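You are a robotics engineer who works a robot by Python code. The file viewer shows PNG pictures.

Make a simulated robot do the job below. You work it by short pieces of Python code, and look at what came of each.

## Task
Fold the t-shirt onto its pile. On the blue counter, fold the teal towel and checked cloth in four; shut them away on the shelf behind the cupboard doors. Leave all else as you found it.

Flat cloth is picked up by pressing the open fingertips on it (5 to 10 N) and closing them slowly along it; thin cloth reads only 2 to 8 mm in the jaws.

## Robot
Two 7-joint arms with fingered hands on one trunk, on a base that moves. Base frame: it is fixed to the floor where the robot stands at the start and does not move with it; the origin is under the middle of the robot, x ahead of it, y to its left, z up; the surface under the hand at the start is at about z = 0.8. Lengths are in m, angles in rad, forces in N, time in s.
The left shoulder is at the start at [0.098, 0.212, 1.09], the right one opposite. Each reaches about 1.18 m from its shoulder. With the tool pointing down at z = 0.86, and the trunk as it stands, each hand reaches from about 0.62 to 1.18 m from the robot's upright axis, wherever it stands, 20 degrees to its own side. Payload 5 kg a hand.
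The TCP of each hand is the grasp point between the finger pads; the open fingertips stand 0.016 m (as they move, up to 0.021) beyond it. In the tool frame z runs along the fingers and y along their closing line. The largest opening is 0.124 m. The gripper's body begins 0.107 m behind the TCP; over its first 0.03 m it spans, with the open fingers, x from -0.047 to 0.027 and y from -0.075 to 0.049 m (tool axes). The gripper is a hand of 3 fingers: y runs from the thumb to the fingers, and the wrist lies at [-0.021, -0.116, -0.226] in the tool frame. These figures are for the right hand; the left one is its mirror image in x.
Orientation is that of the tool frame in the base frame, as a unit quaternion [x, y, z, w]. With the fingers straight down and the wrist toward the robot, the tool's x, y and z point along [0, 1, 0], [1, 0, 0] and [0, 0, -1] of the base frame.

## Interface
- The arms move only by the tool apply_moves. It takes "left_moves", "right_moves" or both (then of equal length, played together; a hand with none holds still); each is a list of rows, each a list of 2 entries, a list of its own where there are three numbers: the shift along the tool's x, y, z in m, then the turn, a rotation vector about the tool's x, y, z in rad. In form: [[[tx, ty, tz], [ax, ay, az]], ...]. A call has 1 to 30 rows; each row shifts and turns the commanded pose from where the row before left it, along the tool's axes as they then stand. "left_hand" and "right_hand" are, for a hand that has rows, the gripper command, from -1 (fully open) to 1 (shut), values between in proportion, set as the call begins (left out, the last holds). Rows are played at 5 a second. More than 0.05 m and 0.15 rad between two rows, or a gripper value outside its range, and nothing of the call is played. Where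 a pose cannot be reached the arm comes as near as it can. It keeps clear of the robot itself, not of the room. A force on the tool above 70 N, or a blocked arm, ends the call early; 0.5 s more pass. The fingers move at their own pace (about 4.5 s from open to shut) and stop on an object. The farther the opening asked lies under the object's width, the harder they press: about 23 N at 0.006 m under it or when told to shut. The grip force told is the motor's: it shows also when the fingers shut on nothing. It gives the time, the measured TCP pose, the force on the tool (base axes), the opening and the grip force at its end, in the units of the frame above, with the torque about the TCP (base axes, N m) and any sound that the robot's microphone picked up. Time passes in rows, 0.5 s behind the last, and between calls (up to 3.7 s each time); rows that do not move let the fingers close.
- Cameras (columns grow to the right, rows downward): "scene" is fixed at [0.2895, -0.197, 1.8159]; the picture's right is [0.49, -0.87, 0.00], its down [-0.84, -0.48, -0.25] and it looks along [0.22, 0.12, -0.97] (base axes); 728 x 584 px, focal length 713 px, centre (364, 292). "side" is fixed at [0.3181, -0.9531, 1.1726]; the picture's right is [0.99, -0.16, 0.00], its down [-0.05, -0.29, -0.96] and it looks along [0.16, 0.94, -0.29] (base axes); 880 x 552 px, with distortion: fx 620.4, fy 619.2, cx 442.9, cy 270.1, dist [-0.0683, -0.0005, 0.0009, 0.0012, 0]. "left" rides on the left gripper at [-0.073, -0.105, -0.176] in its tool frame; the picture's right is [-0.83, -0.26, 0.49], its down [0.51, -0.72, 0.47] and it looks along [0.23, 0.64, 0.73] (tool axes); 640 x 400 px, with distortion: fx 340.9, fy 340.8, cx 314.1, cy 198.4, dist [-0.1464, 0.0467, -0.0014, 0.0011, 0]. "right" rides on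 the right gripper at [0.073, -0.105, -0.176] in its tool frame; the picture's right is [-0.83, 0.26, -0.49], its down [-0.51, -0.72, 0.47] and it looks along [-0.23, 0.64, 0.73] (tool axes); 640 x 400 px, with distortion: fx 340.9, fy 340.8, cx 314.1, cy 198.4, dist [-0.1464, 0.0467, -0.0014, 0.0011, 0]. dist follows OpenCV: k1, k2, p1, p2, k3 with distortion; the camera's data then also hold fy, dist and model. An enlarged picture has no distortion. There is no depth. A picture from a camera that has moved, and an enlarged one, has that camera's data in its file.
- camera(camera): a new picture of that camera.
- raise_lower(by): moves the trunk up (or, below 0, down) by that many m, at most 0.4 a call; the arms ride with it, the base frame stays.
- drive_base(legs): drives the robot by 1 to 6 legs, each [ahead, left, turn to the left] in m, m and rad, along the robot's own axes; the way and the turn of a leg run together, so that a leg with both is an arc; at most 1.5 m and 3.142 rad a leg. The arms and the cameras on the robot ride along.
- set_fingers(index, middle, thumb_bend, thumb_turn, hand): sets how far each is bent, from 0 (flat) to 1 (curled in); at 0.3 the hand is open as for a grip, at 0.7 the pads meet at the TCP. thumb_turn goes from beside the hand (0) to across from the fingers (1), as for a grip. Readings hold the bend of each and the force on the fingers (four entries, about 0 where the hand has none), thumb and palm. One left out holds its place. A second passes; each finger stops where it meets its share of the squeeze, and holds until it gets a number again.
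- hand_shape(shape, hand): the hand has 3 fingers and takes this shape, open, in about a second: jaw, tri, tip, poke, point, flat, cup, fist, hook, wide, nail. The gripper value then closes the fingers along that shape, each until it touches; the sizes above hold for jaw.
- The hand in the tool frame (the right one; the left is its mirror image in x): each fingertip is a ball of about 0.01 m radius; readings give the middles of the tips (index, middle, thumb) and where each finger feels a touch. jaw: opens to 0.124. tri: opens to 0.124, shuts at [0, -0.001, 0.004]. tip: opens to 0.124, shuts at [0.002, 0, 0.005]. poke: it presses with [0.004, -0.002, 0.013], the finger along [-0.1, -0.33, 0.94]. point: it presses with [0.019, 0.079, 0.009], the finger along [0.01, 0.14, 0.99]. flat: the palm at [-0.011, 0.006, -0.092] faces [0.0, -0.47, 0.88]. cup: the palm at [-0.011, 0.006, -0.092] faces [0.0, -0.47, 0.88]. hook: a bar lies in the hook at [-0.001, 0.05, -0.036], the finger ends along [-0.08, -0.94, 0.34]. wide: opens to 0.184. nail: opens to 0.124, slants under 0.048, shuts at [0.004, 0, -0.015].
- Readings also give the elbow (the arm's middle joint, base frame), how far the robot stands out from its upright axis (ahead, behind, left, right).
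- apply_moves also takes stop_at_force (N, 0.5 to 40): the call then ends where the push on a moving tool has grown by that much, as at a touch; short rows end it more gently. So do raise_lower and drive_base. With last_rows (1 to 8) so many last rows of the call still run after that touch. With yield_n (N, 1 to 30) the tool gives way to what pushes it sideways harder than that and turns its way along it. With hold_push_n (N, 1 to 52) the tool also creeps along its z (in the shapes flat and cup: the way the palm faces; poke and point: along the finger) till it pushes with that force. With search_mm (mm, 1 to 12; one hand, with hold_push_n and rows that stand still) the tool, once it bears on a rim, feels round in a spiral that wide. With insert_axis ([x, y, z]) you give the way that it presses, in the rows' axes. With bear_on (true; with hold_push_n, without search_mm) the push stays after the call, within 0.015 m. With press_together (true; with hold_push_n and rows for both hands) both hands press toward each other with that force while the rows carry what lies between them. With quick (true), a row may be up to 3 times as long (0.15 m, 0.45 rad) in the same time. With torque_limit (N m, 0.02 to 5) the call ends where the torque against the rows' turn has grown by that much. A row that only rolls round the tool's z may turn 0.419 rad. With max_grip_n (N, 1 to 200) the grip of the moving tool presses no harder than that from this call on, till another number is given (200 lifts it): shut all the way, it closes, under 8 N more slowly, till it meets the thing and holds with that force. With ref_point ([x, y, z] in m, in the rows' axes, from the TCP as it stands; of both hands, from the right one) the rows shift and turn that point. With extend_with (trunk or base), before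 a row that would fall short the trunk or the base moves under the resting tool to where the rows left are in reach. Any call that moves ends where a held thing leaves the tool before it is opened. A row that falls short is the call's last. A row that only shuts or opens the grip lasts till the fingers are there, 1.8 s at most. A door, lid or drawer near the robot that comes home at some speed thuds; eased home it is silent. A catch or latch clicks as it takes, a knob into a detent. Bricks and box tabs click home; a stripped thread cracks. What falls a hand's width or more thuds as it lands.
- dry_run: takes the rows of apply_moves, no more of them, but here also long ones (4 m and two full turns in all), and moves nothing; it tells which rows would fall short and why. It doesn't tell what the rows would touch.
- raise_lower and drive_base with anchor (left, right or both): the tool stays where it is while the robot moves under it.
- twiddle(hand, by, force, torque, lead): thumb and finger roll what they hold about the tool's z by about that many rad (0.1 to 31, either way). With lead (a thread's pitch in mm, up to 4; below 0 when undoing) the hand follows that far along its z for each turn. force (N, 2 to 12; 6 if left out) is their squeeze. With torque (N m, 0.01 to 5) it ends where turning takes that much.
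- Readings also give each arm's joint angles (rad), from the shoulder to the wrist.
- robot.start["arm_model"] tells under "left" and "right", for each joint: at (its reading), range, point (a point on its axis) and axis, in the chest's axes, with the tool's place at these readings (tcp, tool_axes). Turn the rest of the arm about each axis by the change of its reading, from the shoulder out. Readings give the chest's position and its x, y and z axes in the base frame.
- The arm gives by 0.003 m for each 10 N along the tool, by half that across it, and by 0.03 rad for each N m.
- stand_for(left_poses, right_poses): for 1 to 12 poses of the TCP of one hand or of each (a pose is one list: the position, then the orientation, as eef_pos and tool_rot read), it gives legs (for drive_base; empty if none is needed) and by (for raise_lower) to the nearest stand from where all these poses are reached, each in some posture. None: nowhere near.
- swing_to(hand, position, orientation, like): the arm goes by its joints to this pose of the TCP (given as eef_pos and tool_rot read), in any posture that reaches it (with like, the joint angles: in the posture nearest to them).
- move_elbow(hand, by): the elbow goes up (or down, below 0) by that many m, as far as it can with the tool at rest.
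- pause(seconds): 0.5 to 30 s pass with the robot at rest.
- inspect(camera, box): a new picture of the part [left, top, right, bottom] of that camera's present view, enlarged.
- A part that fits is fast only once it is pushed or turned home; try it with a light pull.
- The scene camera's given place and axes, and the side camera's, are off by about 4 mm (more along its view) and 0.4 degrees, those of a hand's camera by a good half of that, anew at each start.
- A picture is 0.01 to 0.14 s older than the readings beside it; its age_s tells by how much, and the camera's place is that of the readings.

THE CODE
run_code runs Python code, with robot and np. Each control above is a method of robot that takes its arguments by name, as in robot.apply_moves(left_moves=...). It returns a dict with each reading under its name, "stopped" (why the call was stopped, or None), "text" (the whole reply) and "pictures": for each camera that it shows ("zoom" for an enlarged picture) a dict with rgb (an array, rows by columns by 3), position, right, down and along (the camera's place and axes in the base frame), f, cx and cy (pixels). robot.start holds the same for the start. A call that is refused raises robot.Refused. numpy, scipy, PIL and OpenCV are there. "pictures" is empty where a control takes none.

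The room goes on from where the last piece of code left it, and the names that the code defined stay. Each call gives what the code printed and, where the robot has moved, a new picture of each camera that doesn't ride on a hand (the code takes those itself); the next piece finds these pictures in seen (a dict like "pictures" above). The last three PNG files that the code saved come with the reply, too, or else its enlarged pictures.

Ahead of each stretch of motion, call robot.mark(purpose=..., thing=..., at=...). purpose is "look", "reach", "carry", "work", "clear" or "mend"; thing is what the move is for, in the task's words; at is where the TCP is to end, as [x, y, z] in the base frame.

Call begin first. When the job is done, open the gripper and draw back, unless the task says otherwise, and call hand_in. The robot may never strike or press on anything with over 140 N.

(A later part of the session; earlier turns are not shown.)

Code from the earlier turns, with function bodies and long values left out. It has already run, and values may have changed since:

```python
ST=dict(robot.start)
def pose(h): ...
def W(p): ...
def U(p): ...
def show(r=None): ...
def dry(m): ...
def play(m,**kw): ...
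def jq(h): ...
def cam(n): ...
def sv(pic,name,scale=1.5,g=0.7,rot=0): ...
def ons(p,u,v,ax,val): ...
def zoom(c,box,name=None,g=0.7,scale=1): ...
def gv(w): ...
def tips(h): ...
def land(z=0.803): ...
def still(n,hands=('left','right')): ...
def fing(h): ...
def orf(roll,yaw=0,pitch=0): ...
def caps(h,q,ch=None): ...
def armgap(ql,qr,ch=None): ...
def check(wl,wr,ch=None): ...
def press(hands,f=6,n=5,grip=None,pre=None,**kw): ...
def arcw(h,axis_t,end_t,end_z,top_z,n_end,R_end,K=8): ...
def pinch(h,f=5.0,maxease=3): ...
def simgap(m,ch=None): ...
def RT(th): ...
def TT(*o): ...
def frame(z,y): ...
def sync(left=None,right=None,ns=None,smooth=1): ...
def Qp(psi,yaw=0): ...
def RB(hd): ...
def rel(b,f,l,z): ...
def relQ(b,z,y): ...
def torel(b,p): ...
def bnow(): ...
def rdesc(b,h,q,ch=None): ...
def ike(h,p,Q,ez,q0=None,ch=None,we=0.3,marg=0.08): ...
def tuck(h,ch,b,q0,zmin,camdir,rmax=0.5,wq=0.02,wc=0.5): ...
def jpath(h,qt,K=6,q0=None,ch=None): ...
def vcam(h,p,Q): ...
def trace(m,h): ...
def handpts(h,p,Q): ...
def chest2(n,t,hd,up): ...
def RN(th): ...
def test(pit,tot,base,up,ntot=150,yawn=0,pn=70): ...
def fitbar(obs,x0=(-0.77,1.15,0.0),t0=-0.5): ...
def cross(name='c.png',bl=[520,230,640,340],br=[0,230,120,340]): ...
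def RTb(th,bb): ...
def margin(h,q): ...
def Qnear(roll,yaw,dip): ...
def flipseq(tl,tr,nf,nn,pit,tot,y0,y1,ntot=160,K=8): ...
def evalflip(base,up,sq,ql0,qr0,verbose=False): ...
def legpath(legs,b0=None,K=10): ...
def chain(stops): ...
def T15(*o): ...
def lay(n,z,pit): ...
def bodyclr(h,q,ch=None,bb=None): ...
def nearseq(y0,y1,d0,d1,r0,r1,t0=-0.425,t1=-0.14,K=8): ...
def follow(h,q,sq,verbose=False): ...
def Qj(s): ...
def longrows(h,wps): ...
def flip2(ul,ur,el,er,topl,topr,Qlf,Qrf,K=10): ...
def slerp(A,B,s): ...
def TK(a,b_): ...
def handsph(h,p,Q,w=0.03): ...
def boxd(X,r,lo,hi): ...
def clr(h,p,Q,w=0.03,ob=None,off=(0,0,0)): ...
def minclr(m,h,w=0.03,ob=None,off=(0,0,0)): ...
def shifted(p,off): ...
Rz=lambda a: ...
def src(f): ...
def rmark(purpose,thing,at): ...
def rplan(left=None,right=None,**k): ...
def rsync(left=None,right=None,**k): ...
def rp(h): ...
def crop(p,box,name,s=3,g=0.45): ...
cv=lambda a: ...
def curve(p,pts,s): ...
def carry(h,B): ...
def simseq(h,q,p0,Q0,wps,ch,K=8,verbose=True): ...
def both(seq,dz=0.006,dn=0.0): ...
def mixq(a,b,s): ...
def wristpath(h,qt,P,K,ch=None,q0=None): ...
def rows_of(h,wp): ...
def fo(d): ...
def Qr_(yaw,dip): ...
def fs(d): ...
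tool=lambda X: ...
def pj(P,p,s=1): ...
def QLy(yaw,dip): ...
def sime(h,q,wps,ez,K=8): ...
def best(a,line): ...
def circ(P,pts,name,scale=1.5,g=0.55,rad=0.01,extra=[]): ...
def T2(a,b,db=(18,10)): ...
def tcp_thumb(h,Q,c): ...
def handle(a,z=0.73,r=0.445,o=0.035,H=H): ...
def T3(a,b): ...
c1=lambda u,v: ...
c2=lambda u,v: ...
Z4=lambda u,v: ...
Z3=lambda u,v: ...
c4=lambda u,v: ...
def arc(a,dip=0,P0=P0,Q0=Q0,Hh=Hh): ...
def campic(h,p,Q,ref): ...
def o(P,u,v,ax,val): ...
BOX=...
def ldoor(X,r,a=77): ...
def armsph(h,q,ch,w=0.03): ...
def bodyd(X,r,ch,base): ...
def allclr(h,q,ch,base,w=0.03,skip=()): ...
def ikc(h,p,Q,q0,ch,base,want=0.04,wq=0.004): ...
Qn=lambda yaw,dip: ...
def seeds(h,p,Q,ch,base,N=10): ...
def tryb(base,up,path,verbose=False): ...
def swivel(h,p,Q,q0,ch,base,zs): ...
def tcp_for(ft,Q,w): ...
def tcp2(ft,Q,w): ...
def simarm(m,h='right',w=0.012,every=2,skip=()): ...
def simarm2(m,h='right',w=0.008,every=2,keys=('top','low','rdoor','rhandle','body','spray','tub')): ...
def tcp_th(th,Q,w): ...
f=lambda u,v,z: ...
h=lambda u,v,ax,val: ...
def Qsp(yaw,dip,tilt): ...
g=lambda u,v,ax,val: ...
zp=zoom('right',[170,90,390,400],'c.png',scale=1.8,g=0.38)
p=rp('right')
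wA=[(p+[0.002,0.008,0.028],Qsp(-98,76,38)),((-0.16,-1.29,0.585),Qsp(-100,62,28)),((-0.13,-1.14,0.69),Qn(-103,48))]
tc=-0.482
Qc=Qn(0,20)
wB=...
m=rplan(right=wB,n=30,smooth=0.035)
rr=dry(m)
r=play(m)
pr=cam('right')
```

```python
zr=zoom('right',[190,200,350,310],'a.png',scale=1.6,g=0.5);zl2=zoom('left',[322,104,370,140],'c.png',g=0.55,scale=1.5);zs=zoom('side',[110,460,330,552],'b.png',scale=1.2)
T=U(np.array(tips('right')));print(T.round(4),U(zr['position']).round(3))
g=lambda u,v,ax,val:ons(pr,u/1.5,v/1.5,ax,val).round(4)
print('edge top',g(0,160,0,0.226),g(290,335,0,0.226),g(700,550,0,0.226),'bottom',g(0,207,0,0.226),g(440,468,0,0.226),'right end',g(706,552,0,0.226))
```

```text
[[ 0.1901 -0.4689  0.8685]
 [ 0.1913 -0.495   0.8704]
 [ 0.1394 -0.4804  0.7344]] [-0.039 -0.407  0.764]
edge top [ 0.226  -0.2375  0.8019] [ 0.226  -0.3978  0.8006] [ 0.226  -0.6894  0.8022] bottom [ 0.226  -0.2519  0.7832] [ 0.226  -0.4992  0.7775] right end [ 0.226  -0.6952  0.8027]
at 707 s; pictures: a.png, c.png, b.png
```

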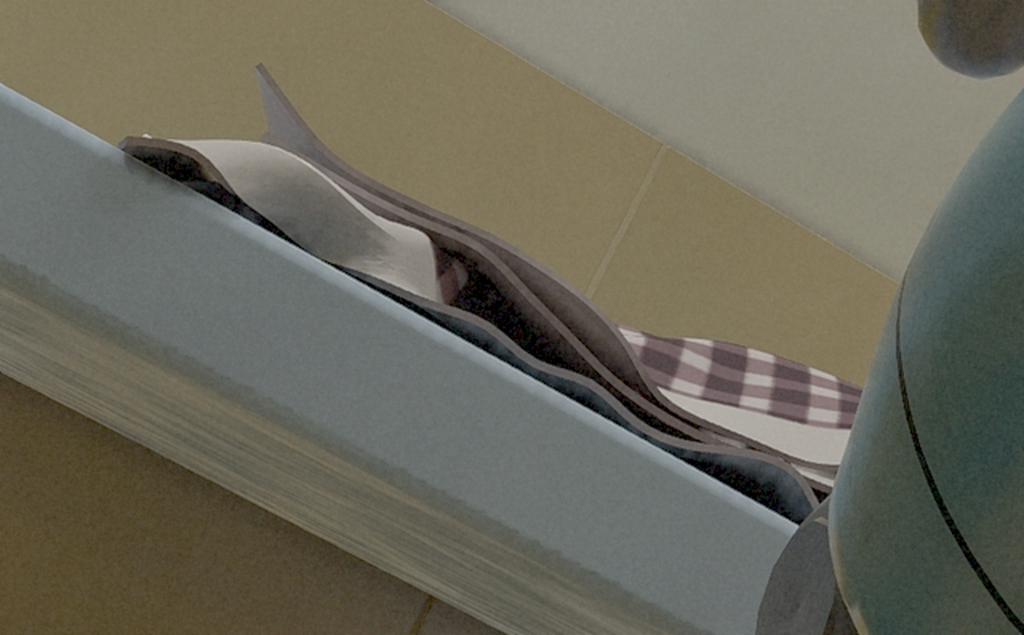

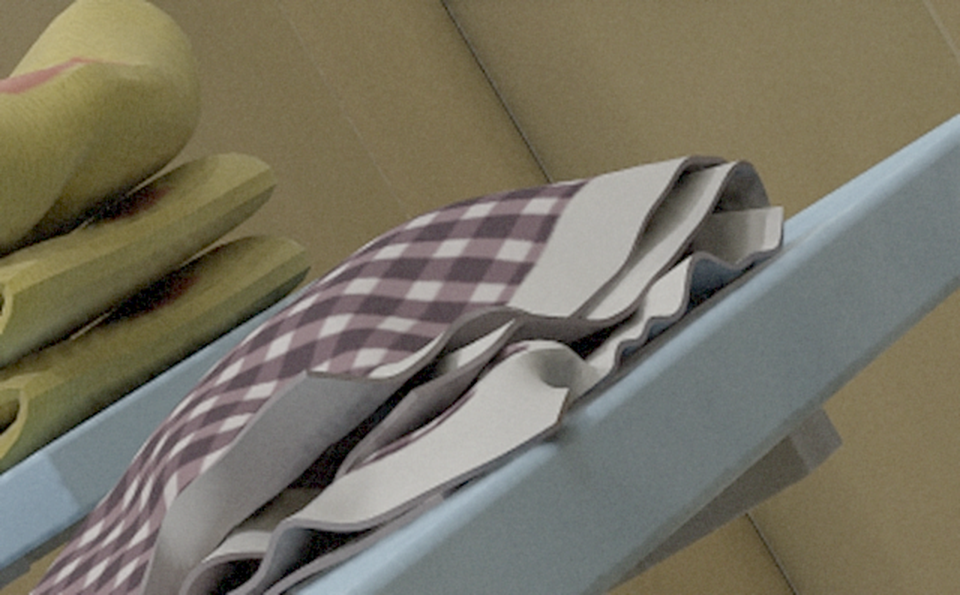

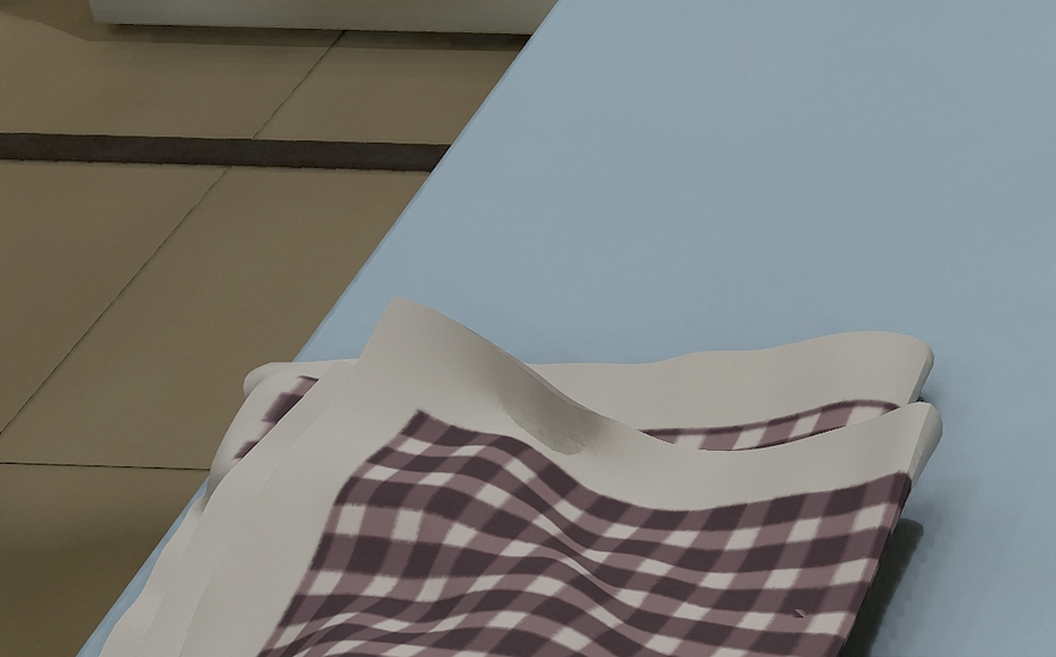

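```python
print('hems at picture foot',[ons(zs,u/1.2,655/1.2,2,z).round(3) for u,z in[(103,0.805),(140,0.81),(185,0.815),(830,0.81)]],'edge',ons(zs,78/1.2,655/1.2,2,0.8).round(3))
Qg=Qn(2,7);tc=-0.48
def tcp2(ft,Q,w): return np.array(ft)-U(Q.apply([-0.004,0.0105+w/2,0.005]))
Pa=tcp2((0.277,tc,0.847),Qg,0.066);print(Pa,'thumb',(Pa+U(Qg.apply([0,-0.045,0.004]))).round(4))
m=rplan(right=[(Pa+[-0.05,0,0.002],Qn(1,12)),(Pa,Qg)],n=10,smooth=0.02)
print(minclr(m,'right',0.066,{'slab':([0.225,-0.688,0.780],[0.69,-0.058,0.802])}))
rr=dry(m);assert 'every row is in reach' in rr['text']
rmark('reach','checked cloth',Pa+[0,0,-0.016])
r=play(m,right_hand=gv(0.068));show(r);print(U(np.array(tips('right'))).round(4))
zl2=zoom('left',[300,95,390,165],'c.png',g=0.55,scale=1.4);zs=zoom('side',[60,440,330,552],'b.png',scale=1.2)
```

```text
hems at picture foot [array([ 0.232, -0.482,  0.805]), array([ 0.242, -0.487,  0.81 ]), array([ 0.253, -0.492,  0.815]), array([ 0.36 , -0.483,  0.81 ])] edge [ 0.224 -0.477  0.8  ]
[ 0.2666 -0.4764  0.8044] thumb [ 0.2651 -0.4764  0.7593]
{'slab': 0.007}
every row is in reach
right fingertips at the last pose, as now bent (base frame): [[0.181, -0.513, 0.873], [0.178, -0.537, 0.875], [0.16, -0.518, 0.732]]
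stopped: None | clock 709.6 | sound []
left room [0.0637 0.1683 0.7654] z-ax [ 0.22 -0.6  -0.77] y-ax [ 0.26 -0.72  0.64] F [-1.5  0.7 -2.2] w 0.0252 gf 0.0 elb [-0.27  0.32  1.21]
right room [ 0.2668 -0.4759  0.8045] z-ax [ 0.99  0.03 -0.12] y-ax [ 0.12 -0.    0.99] F [1.5 2.5 4.2] w 0.0694 gf 0.0 elb [-0.3  -0.79  0.79]
base room [-0.3067 -0.3718] 5.1 chest [-0.2495 -0.3674  1.2239] out [0.59, 0.27, 0.81, 0.51]
[[ 0.2765 -0.4674  0.8472]
 [ 0.2775 -0.4918  0.848 ]
 [ 0.265  -0.4756  0.7592]]
at 710 s; pictures: scene, side, c.png, b.png
```

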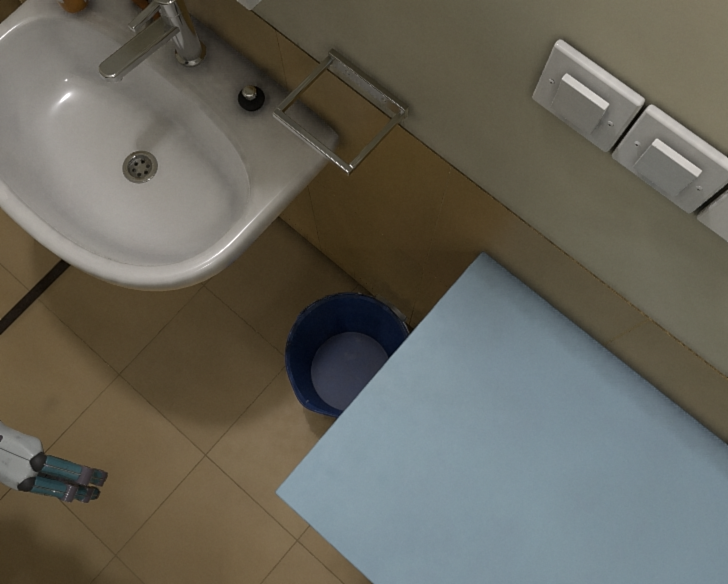

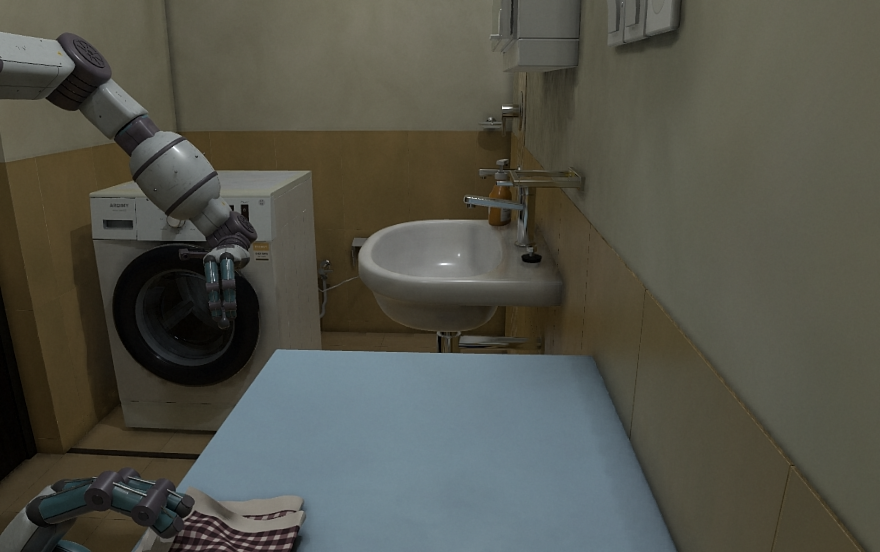

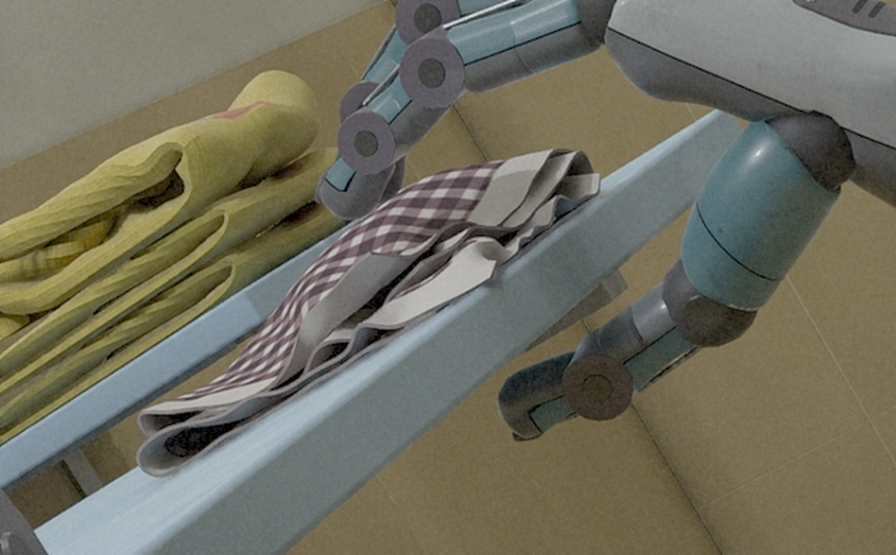

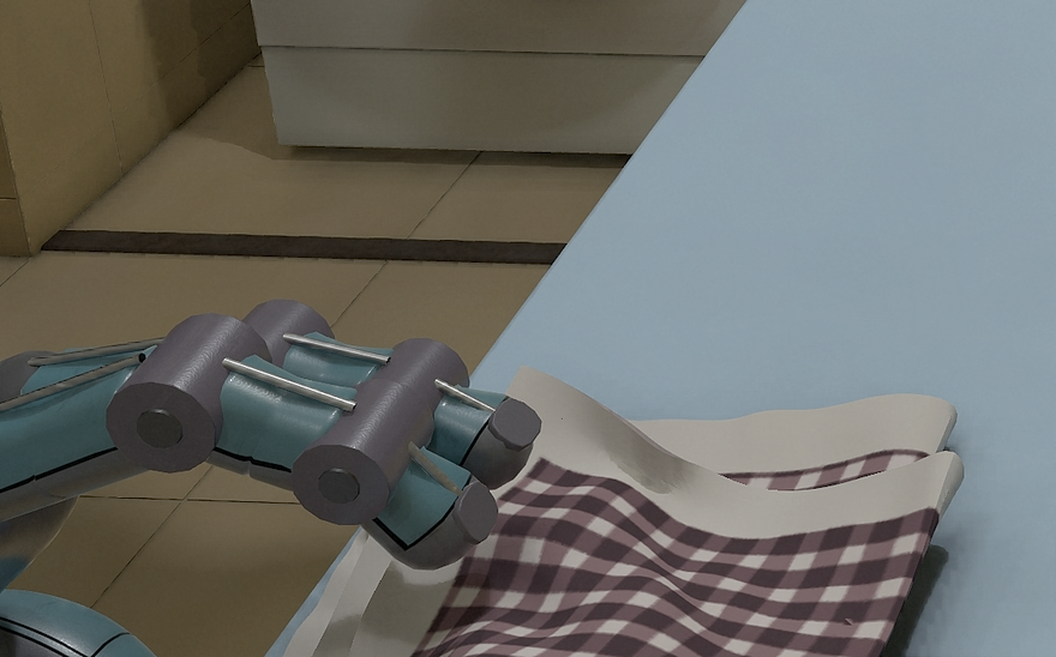

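```python
F0=U(ST['right_ft_force']);p=rp('right')
m=rsync(right=[(p+[0.005,0,-0.0145],Qg),(p+[0.005,0,-0.0145],Qg),(p+[0.005,0,-0.024],Qg)],ns=[5,2,5],smooth=0)
r=play(m,right_hand=gv(0.035),stop_at_force=2.5);show(r);print(U(np.array(tips('right'))).round(4),U(ST['right_ft_force'])-F0,ST['right_finger forces'])
zl2=zoom('left',[300,95,390,165],'c.png',g=0.55,scale=1.4)
```

```text
stopped: stopped in row 12 (right hand): the force on the tool changed by as much as was asked; the commanded pose now lies on the row's line, as far along as the tool got | clock 712.4 | sound []
left room [0.0635 0.1682 0.7655] z-ax [ 0.22 -0.6  -0.77] y-ax [ 0.26 -0.72  0.64] F [-1.5  0.8 -2.1] w 0.0252 gf 0.1 elb [-0.27  0.32  1.21]
right room [ 0.2705 -0.4755  0.7864] z-ax [ 0.99  0.04 -0.12] y-ax [ 0.12 -0.    0.99] F [1.5 2.1 7.6] w 0.0336 gf 0.1 elb [-0.29 -0.79  0.79]
base room [-0.3066 -0.3718] 5.1 chest [-0.2499 -0.3674  1.2239] out [0.59, 0.27, 0.81, 0.51]
[[ 0.278  -0.4669  0.813 ]
 [ 0.2799 -0.4915  0.8137]
 [ 0.2708 -0.4752  0.7584]] [-0.0385 -0.3139  3.4   ] [0.0, 0.0, 0.0, 0.0, 0.0, 0.0]
at 712 s; pictures: scene, side, c.png
```

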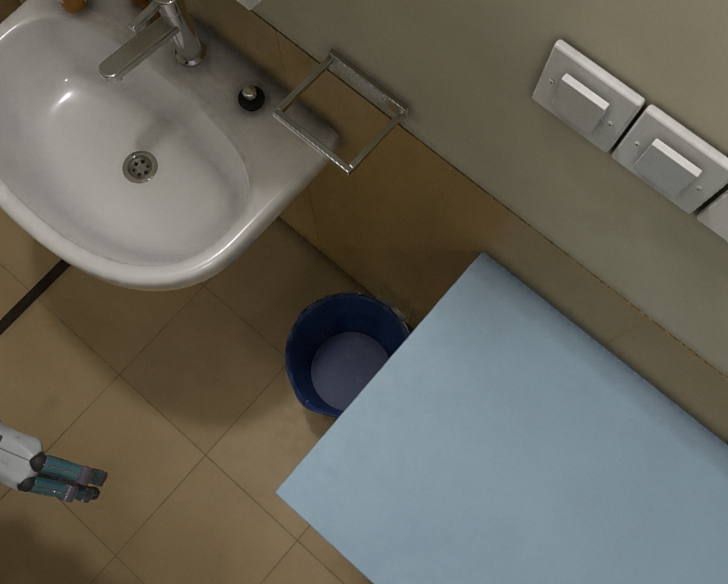

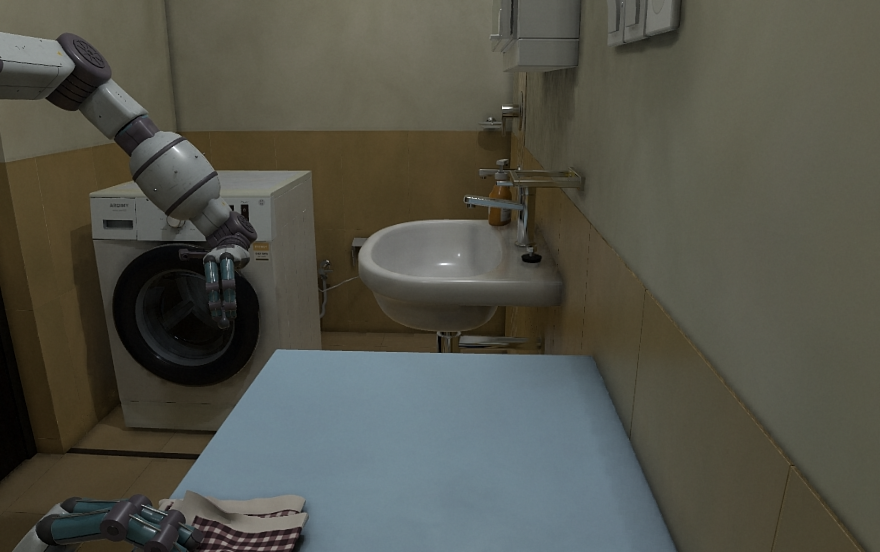

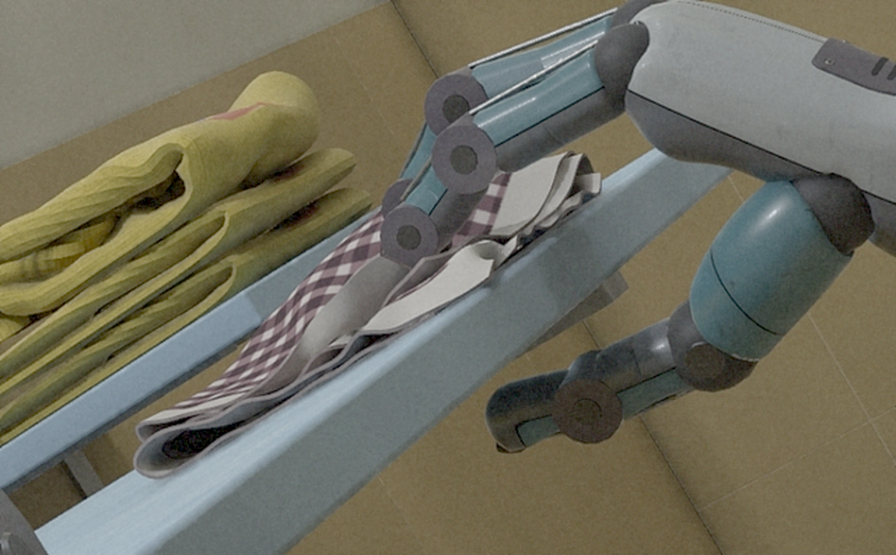

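```python
wg=0.0336;ft=U(np.array(tips('right')))[:2].mean(0);off=rp('right')-tcp2(ft,pose('right')[1],wg)
wps=[]
for s in np.linspace(0,1,10)[1:]:
    e=s*s*(3-2*s)*0.5+0.5*s;Q=Qn(2,7+7*e*e);wps.append((W(tcp2((ft[0]-(ft[0]-0.2265)*e,ft[1],ft[2]-0.0007*min(1,3*s)),Q,wg)+off),Q))
m={'right_moves':rows_of('right',wps)};rr=dry(m);assert 'every row is in reach' in rr['text']
rmark('work','checked cloth',U(wps[-1][0]))
r=play(m);show(r);T=U(np.array(tips('right')));print(T.round(4),U(ST['right_ft_force'])-F0)
zs=zoom('side',[60,440,330,552]);circ(zs,T,'a.png',1.2,extra=[(0.224,t,0.8) for t in(-0.35,-0.38)]);zr=zoom('right',[160,140,440,400],'c.png',scale=1.4,g=0.55);zl2=zoom('left',[310,95,400,165],'b.png',g=0.55,scale=1.4)
```

```text
every row is in reach
right fingertips at the last pose, as now bent (base frame): [[0.13, -0.503, 0.812], [0.126, -0.527, 0.812], [0.114, -0.509, 0.758]]
stopped: None | clock 714.7 | sound []
left room [0.0633 0.1683 0.7655] z-ax [ 0.22 -0.6  -0.77] y-ax [ 0.26 -0.72  0.64] F [-1.5  0.7 -2.1] w 0.0252 gf 0.0 elb [-0.27  0.32  1.21]
right room [ 0.2156 -0.4755  0.7883] z-ax [ 0.97  0.04 -0.24] y-ax [0.24 0.01 0.97] F [1.8 1.6 8.3] w 0.0344 gf 0.1 elb [-0.35 -0.8   0.81]
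base room [-0.3067 -0.3718] 5.1 chest [-0.25   -0.3674  1.2239] out [0.54, 0.27, 0.81, 0.51]
[[ 0.2271 -0.4659  0.8128]
 [ 0.2272 -0.4899  0.8144]
 [ 0.2125 -0.4755  0.7604]] [ 0.2764 -0.8623  4.1   ]
at 715 s; pictures: scene, side, a.png, c.png, b.png
```

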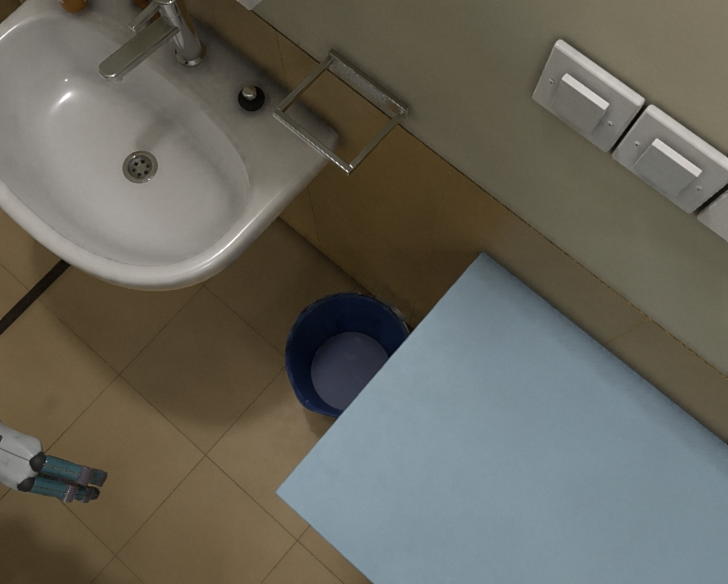

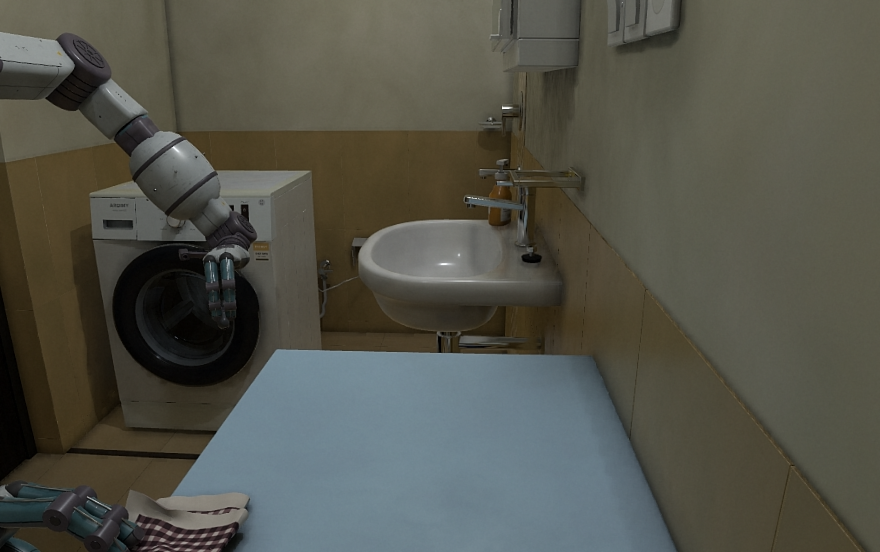

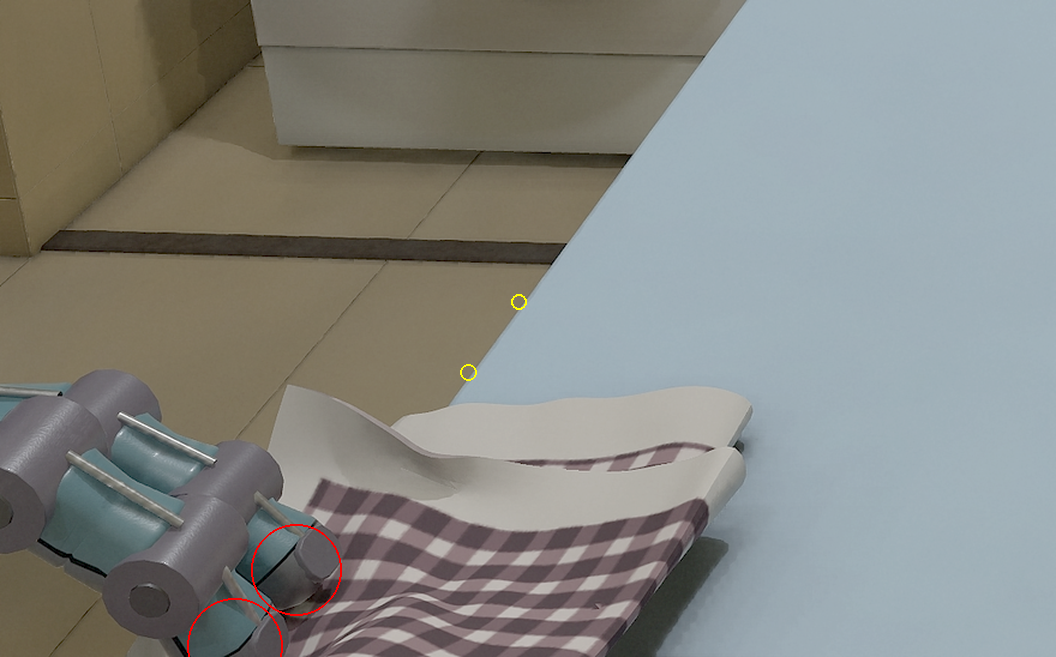

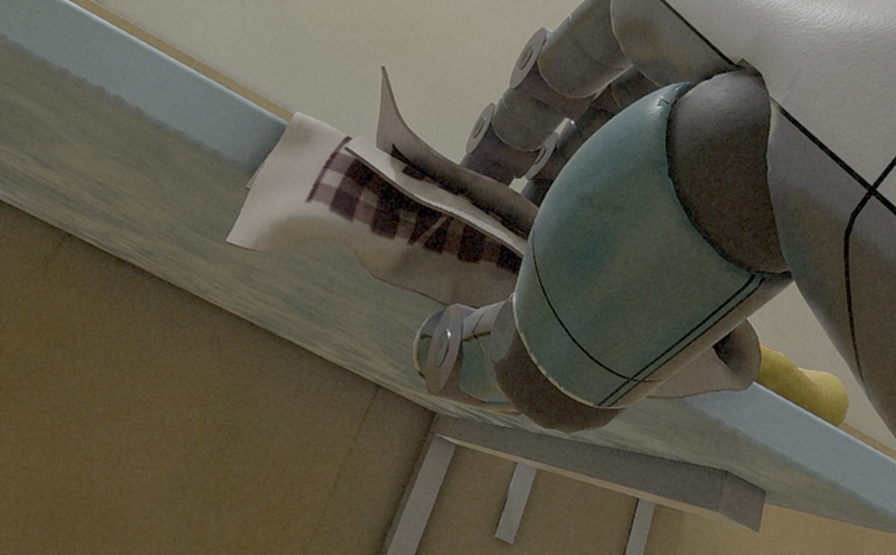

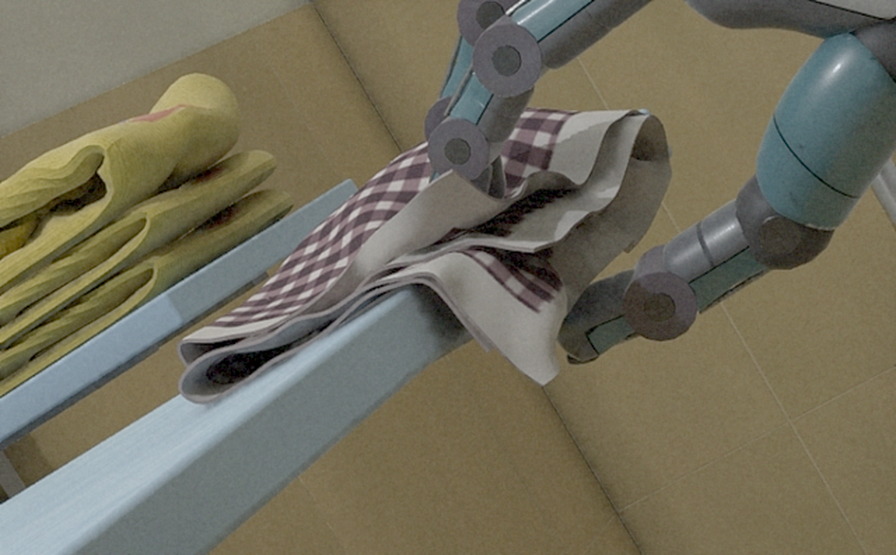

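```python
Qg=Qn(2,5);ftz=0.8133
P1=tcp2((0.229,ft[1],0.834),Qn(2,11),0.064)+off;P2=tcp2((0.247,ft[1],0.834),Qg,0.064)+off
m=rsync(right=[(P1,Qn(2,11)),(P2,Qg)],ns=[5,3],smooth=0)
for pp,QQ in trace(m,'right')[4:]:print([U(pp+QQ.apply(t)).round(4) for t in([-0.004,0.0425,0.005],[0,-0.044,0.004])])
rmark('reach','checked cloth',tcp2((0.247,ft[1],ftz),Qg,0.031)+off)
r=play(m,right_hand=gv(0.066));print(U(np.array(tips('right'))).round(4),ST['right_grip_width'])
F0=U(ST['right_ft_force']);p=rp('right')
zl2=zoom('left',[310,95,400,165],'b.png',g=0.55,scale=1.4)
```

```text
[array([ 0.229 , -0.4793,  0.8335]), array([ 0.2114, -0.476 ,  0.7488])]
[array([ 0.235 , -0.4793,  0.8336]), array([ 0.2204, -0.4759,  0.7483])]
[array([ 0.241 , -0.4793,  0.8336]), array([ 0.2293, -0.4757,  0.7479])]
[array([ 0.247 , -0.4793,  0.8335]), array([ 0.2383, -0.4756,  0.7475])]
[[ 0.2453 -0.467   0.8322]
 [ 0.2468 -0.492   0.8313]
 [ 0.2397 -0.4764  0.7474]] 0.063
at 718 s; pictures: scene, side, b.png
```

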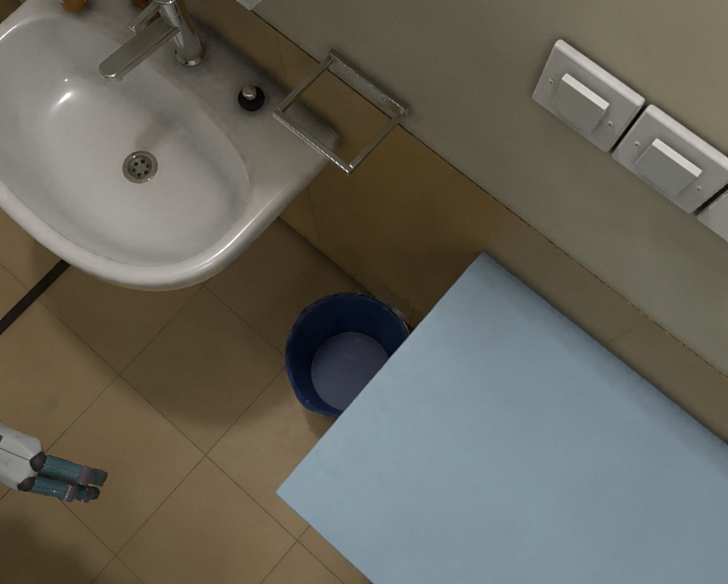

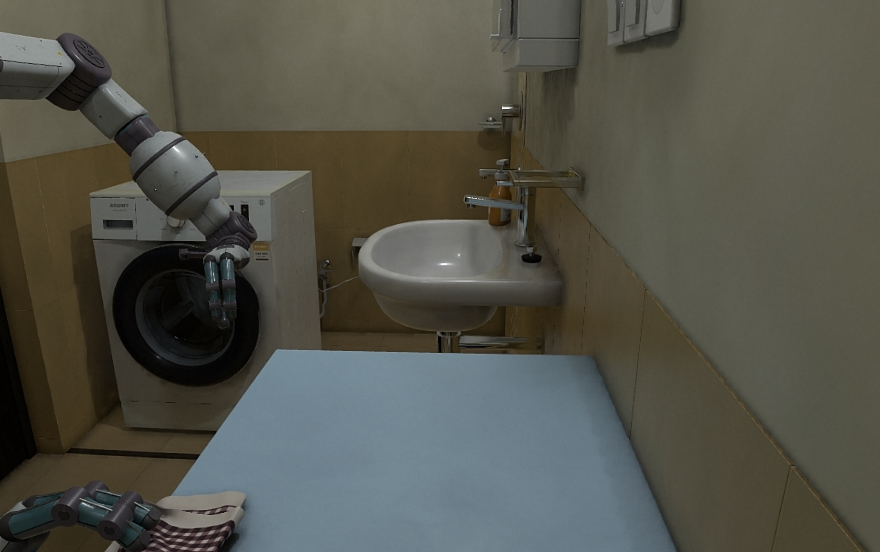

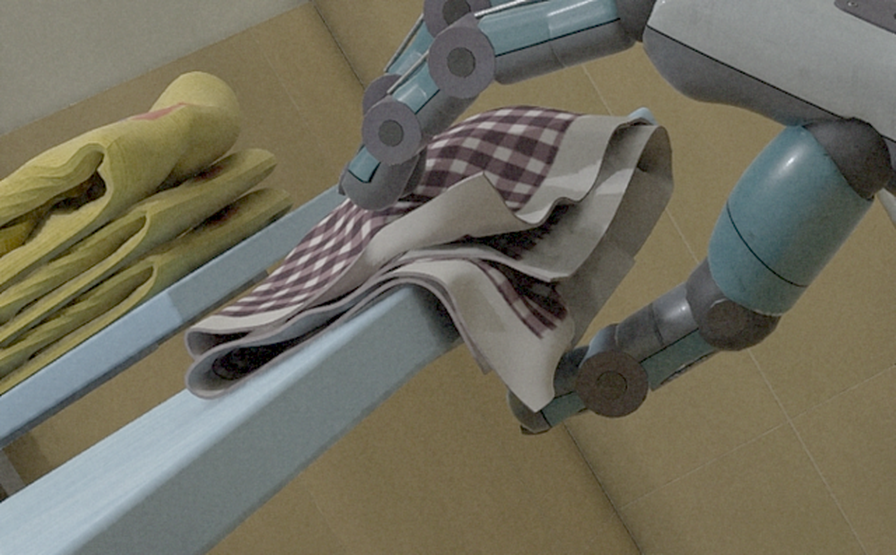

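```python
Pt=tcp2((0.2465,ft[1],ftz),Qg,0.029)+off;print(Pt,p)
m=rsync(right=[(Pt+[0,0,0.004],Qg),(Pt+[0,0,0.003],Qg),(Pt+[0,0,-0.004],Qg)],ns=[4,3,4],smooth=0)
r=play(m,right_hand=gv(0.031),stop_at_force=2.5);T=U(np.array(tips('right')));print(r['stopped'],T.round(4),U(ST['right_ft_force'])-F0,ST['right_finger forces'],ST['right_grip_width'])
assert r['stopped'] and T[2,2]<0.768
wg=float(np.linalg.norm(T[:2].mean(0)-T[2]))-0.022;f2=T[:2].mean(0);off=rp('right')-tcp2(f2,pose('right')[1],wg)
wps=[]
for s in np.linspace(0,1,7)[1:]:
    Q=Qn(2,5+10*s*s);wps.append((W(tcp2((f2[0]-(f2[0]-0.2265)*min(1,s*1.2),f2[1],f2[2]-0.0007*min(1,3*s)),Q,wg)+off),Q))
rmark('work','checked cloth',U(wps[-1][0]))
r=play({'right_moves':rows_of('right',wps)});show(r);T=U(np.array(tips('right')));print(T.round(4),U(ST['right_ft_force'])-F0)
zr=zoom('right',[180,180,420,380],'c.png',scale=1.5,g=0.5);zl2=zoom('left',[325,105,395,160],'b.png',g=0.55,scale=1.5)
```

```text
[ 0.2392 -0.4756  0.7884] [ 0.2385 -0.4768  0.7901]
stopped in row 6 (right hand): the force on the tool changed by as much as was asked; the commanded pose now lies on the row's line, as far along as the tool got [[ 0.2442 -0.4655  0.812 ]
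 [ 0.2454 -0.49    0.8137]
 [ 0.2401 -0.4751  0.7702]] [-0.6277  0.0771 -0.2   ] [0.1, 0.1, 0.0, 0.1, 5.5, 0.1] 0.0263
Traceback (most recent call last):
  File "code380", line 4, in <module>
    assert r['stopped'] and T[2,2]<0.768
           ^^^^^^^^^^^^^^^^^^^^^^^^^^^^^
AssertionError
at 724 s; pictures: scene, side
```

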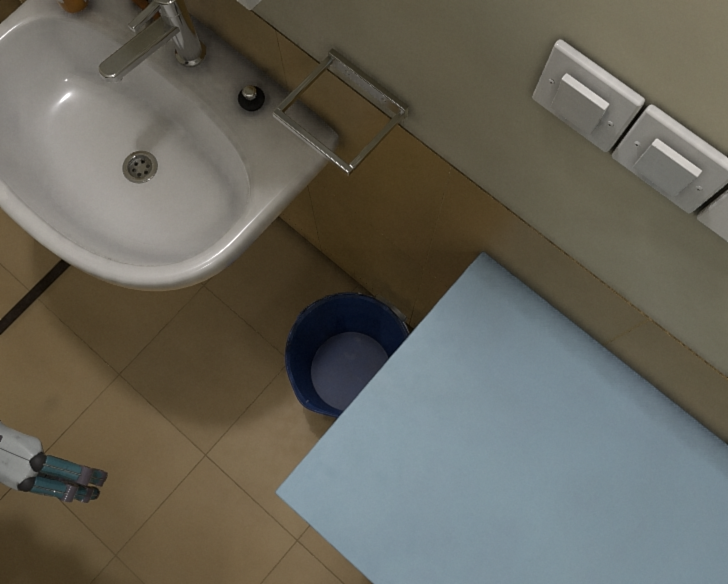

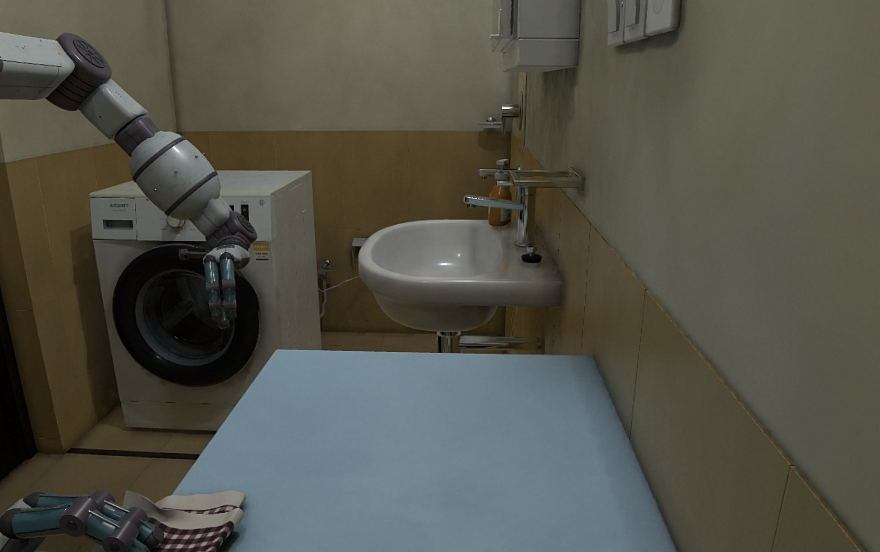

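```python
p=rp('right');print(p)
m=rsync(right=[(p+[-0.003,0,-0.001],Qn(2,5)),((0.2245,p[1],p[2]-0.001),Qn(2,7)),((0.2135,p[1],p[2]-0.0005),Qn(2,13))],ns=[1,2,3],smooth=0)
rmark('work','checked cloth',(0.2135,p[1],p[2]))
r=play(m);show(r);T=U(np.array(tips('right')));print(T.round(4),U(ST['right_ft_force'])-F0,ST['right_finger forces'])
zr=zoom('right',[180,180,420,380],'c.png',scale=1.5,g=0.5);zl2=zoom('left',[325,105,395,160],'b.png',g=0.55,scale=1.5)
```

```text
[ 0.2387 -0.475   0.7918]
stopped: None | clock 725.5 | sound []
left room [0.0634 0.1681 0.7655] z-ax [ 0.22 -0.6  -0.77] y-ax [ 0.26 -0.72  0.64] F [-1.7  0.7 -2. ] w 0.0252 gf 0.0 elb [-0.27  0.32  1.21]
right room [ 0.2131 -0.4755  0.7921] z-ax [ 0.97  0.03 -0.23] y-ax [0.23 0.   0.97] F [0.9 2.5 6.2] w 0.0241 gf 0.9 elb [-0.35 -0.8   0.81]
base room [-0.3067 -0.3718] 5.1 chest [-0.2498 -0.3676  1.2239] out [0.53, 0.27, 0.81, 0.52]
[[ 0.2224 -0.4665  0.8118]
 [ 0.2246 -0.4908  0.8127]
 [ 0.2103 -0.4762  0.7704]] [-0.8238  0.0374  1.9   ] [0.0, 0.0, 0.0, 0.1, 0.0, 0.0]
at 726 s; pictures: scene, side, c.png, b.png
```

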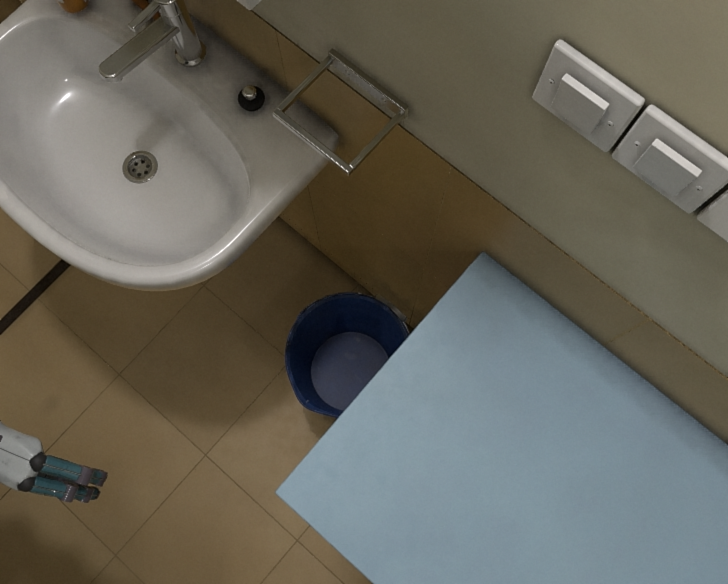

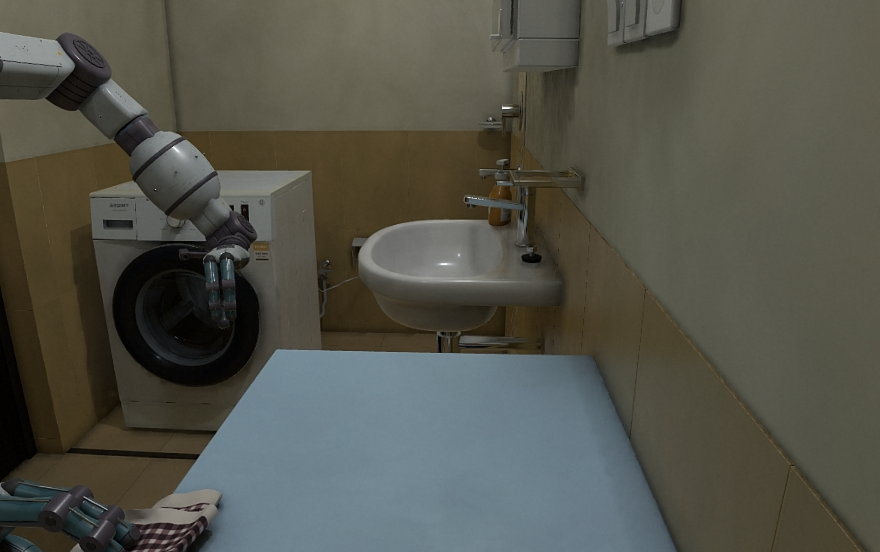

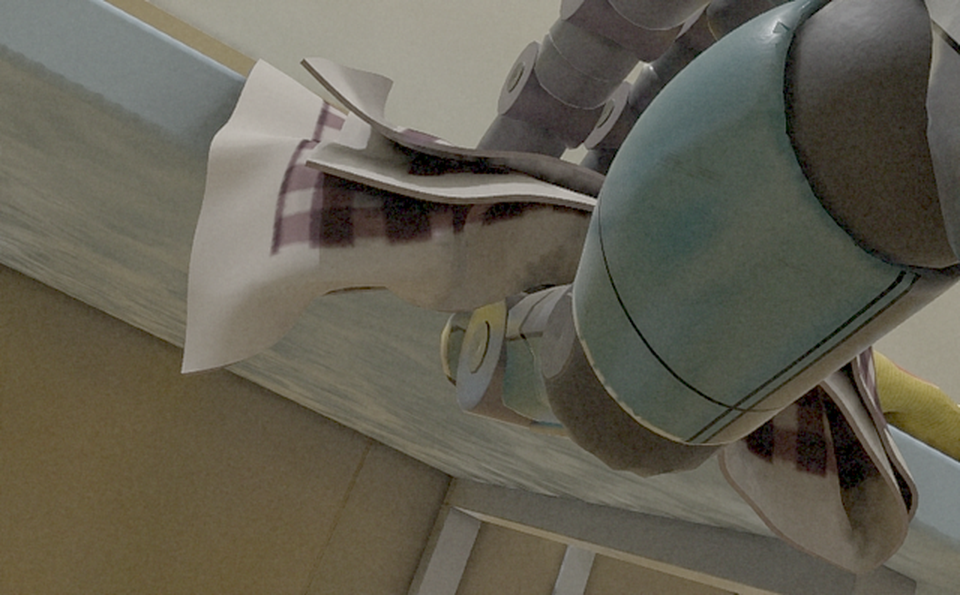

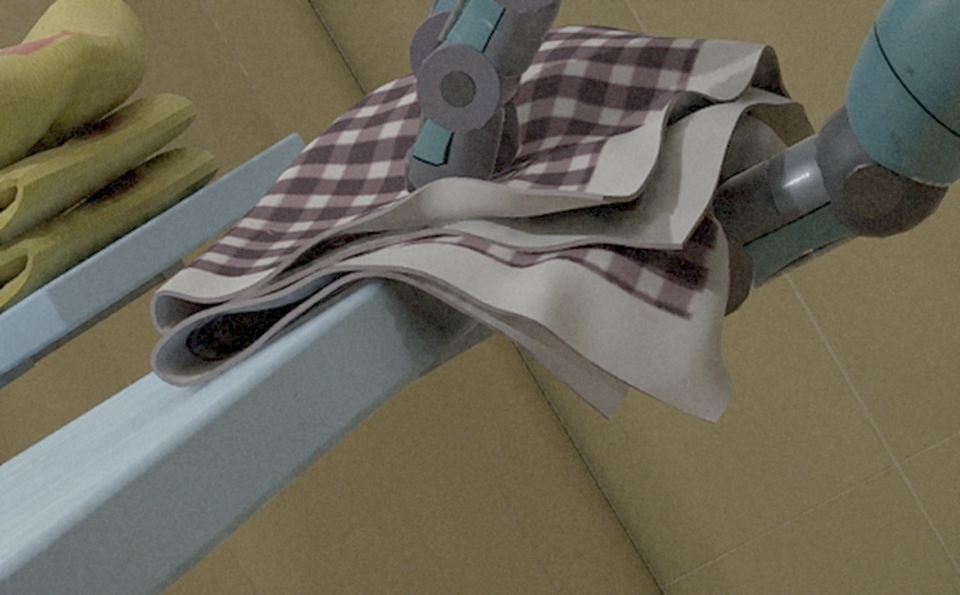

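```python
p=rp('right');Q1=Qn(2,13)
rmark('reach','checked cloth',(0.2105,p[1],0.808))
m=rsync(right=[((0.2105,p[1],0.800),Q1),((0.2105,p[1],0.807),Q1),((0.2105,p[1],0.807),Q1)],ns=[2,2,3],smooth=0)
r=play(m,right_hand=1);show(r);T=U(np.array(tips('right')));print(T.round(4),U(ST['right_ft_force'])-F0,ST['right_finger forces'])
zr=zoom('right',[180,180,420,380],'c.png',scale=1.5,g=0.5);zl2=zoom('left',[325,105,395,160],'b.png',g=0.55,scale=1.5)
```

```text
stopped: None | clock 727.4 | sound []
left room [0.0636 0.1682 0.7655] z-ax [ 0.22 -0.6  -0.77] y-ax [ 0.26 -0.72  0.64] F [-1.7  0.8 -2. ] w 0.0252 gf 0.0 elb [-0.27  0.32  1.21]
right room [ 0.2111 -0.475   0.8061] z-ax [ 0.97  0.03 -0.22] y-ax [0.22 0.01 0.97] F [1.  2.  3.6] w 0.0085 gf 22.5 elb [-0.35 -0.8   0.81]
base room [-0.3067 -0.3718] 5.1 chest [-0.2496 -0.3675  1.2239] out [0.53, 0.27, 0.81, 0.52]
[[ 0.2173 -0.4654  0.8173]
 [ 0.2165 -0.4901  0.8143]
 [ 0.2108 -0.4729  0.7996]] [-0.7247 -0.4526 -0.7   ] [0.0, 0.0, 0.0, 0.0, 0.1, 0.1]
at 727 s; pictures: scene, side, c.png, b.png
```

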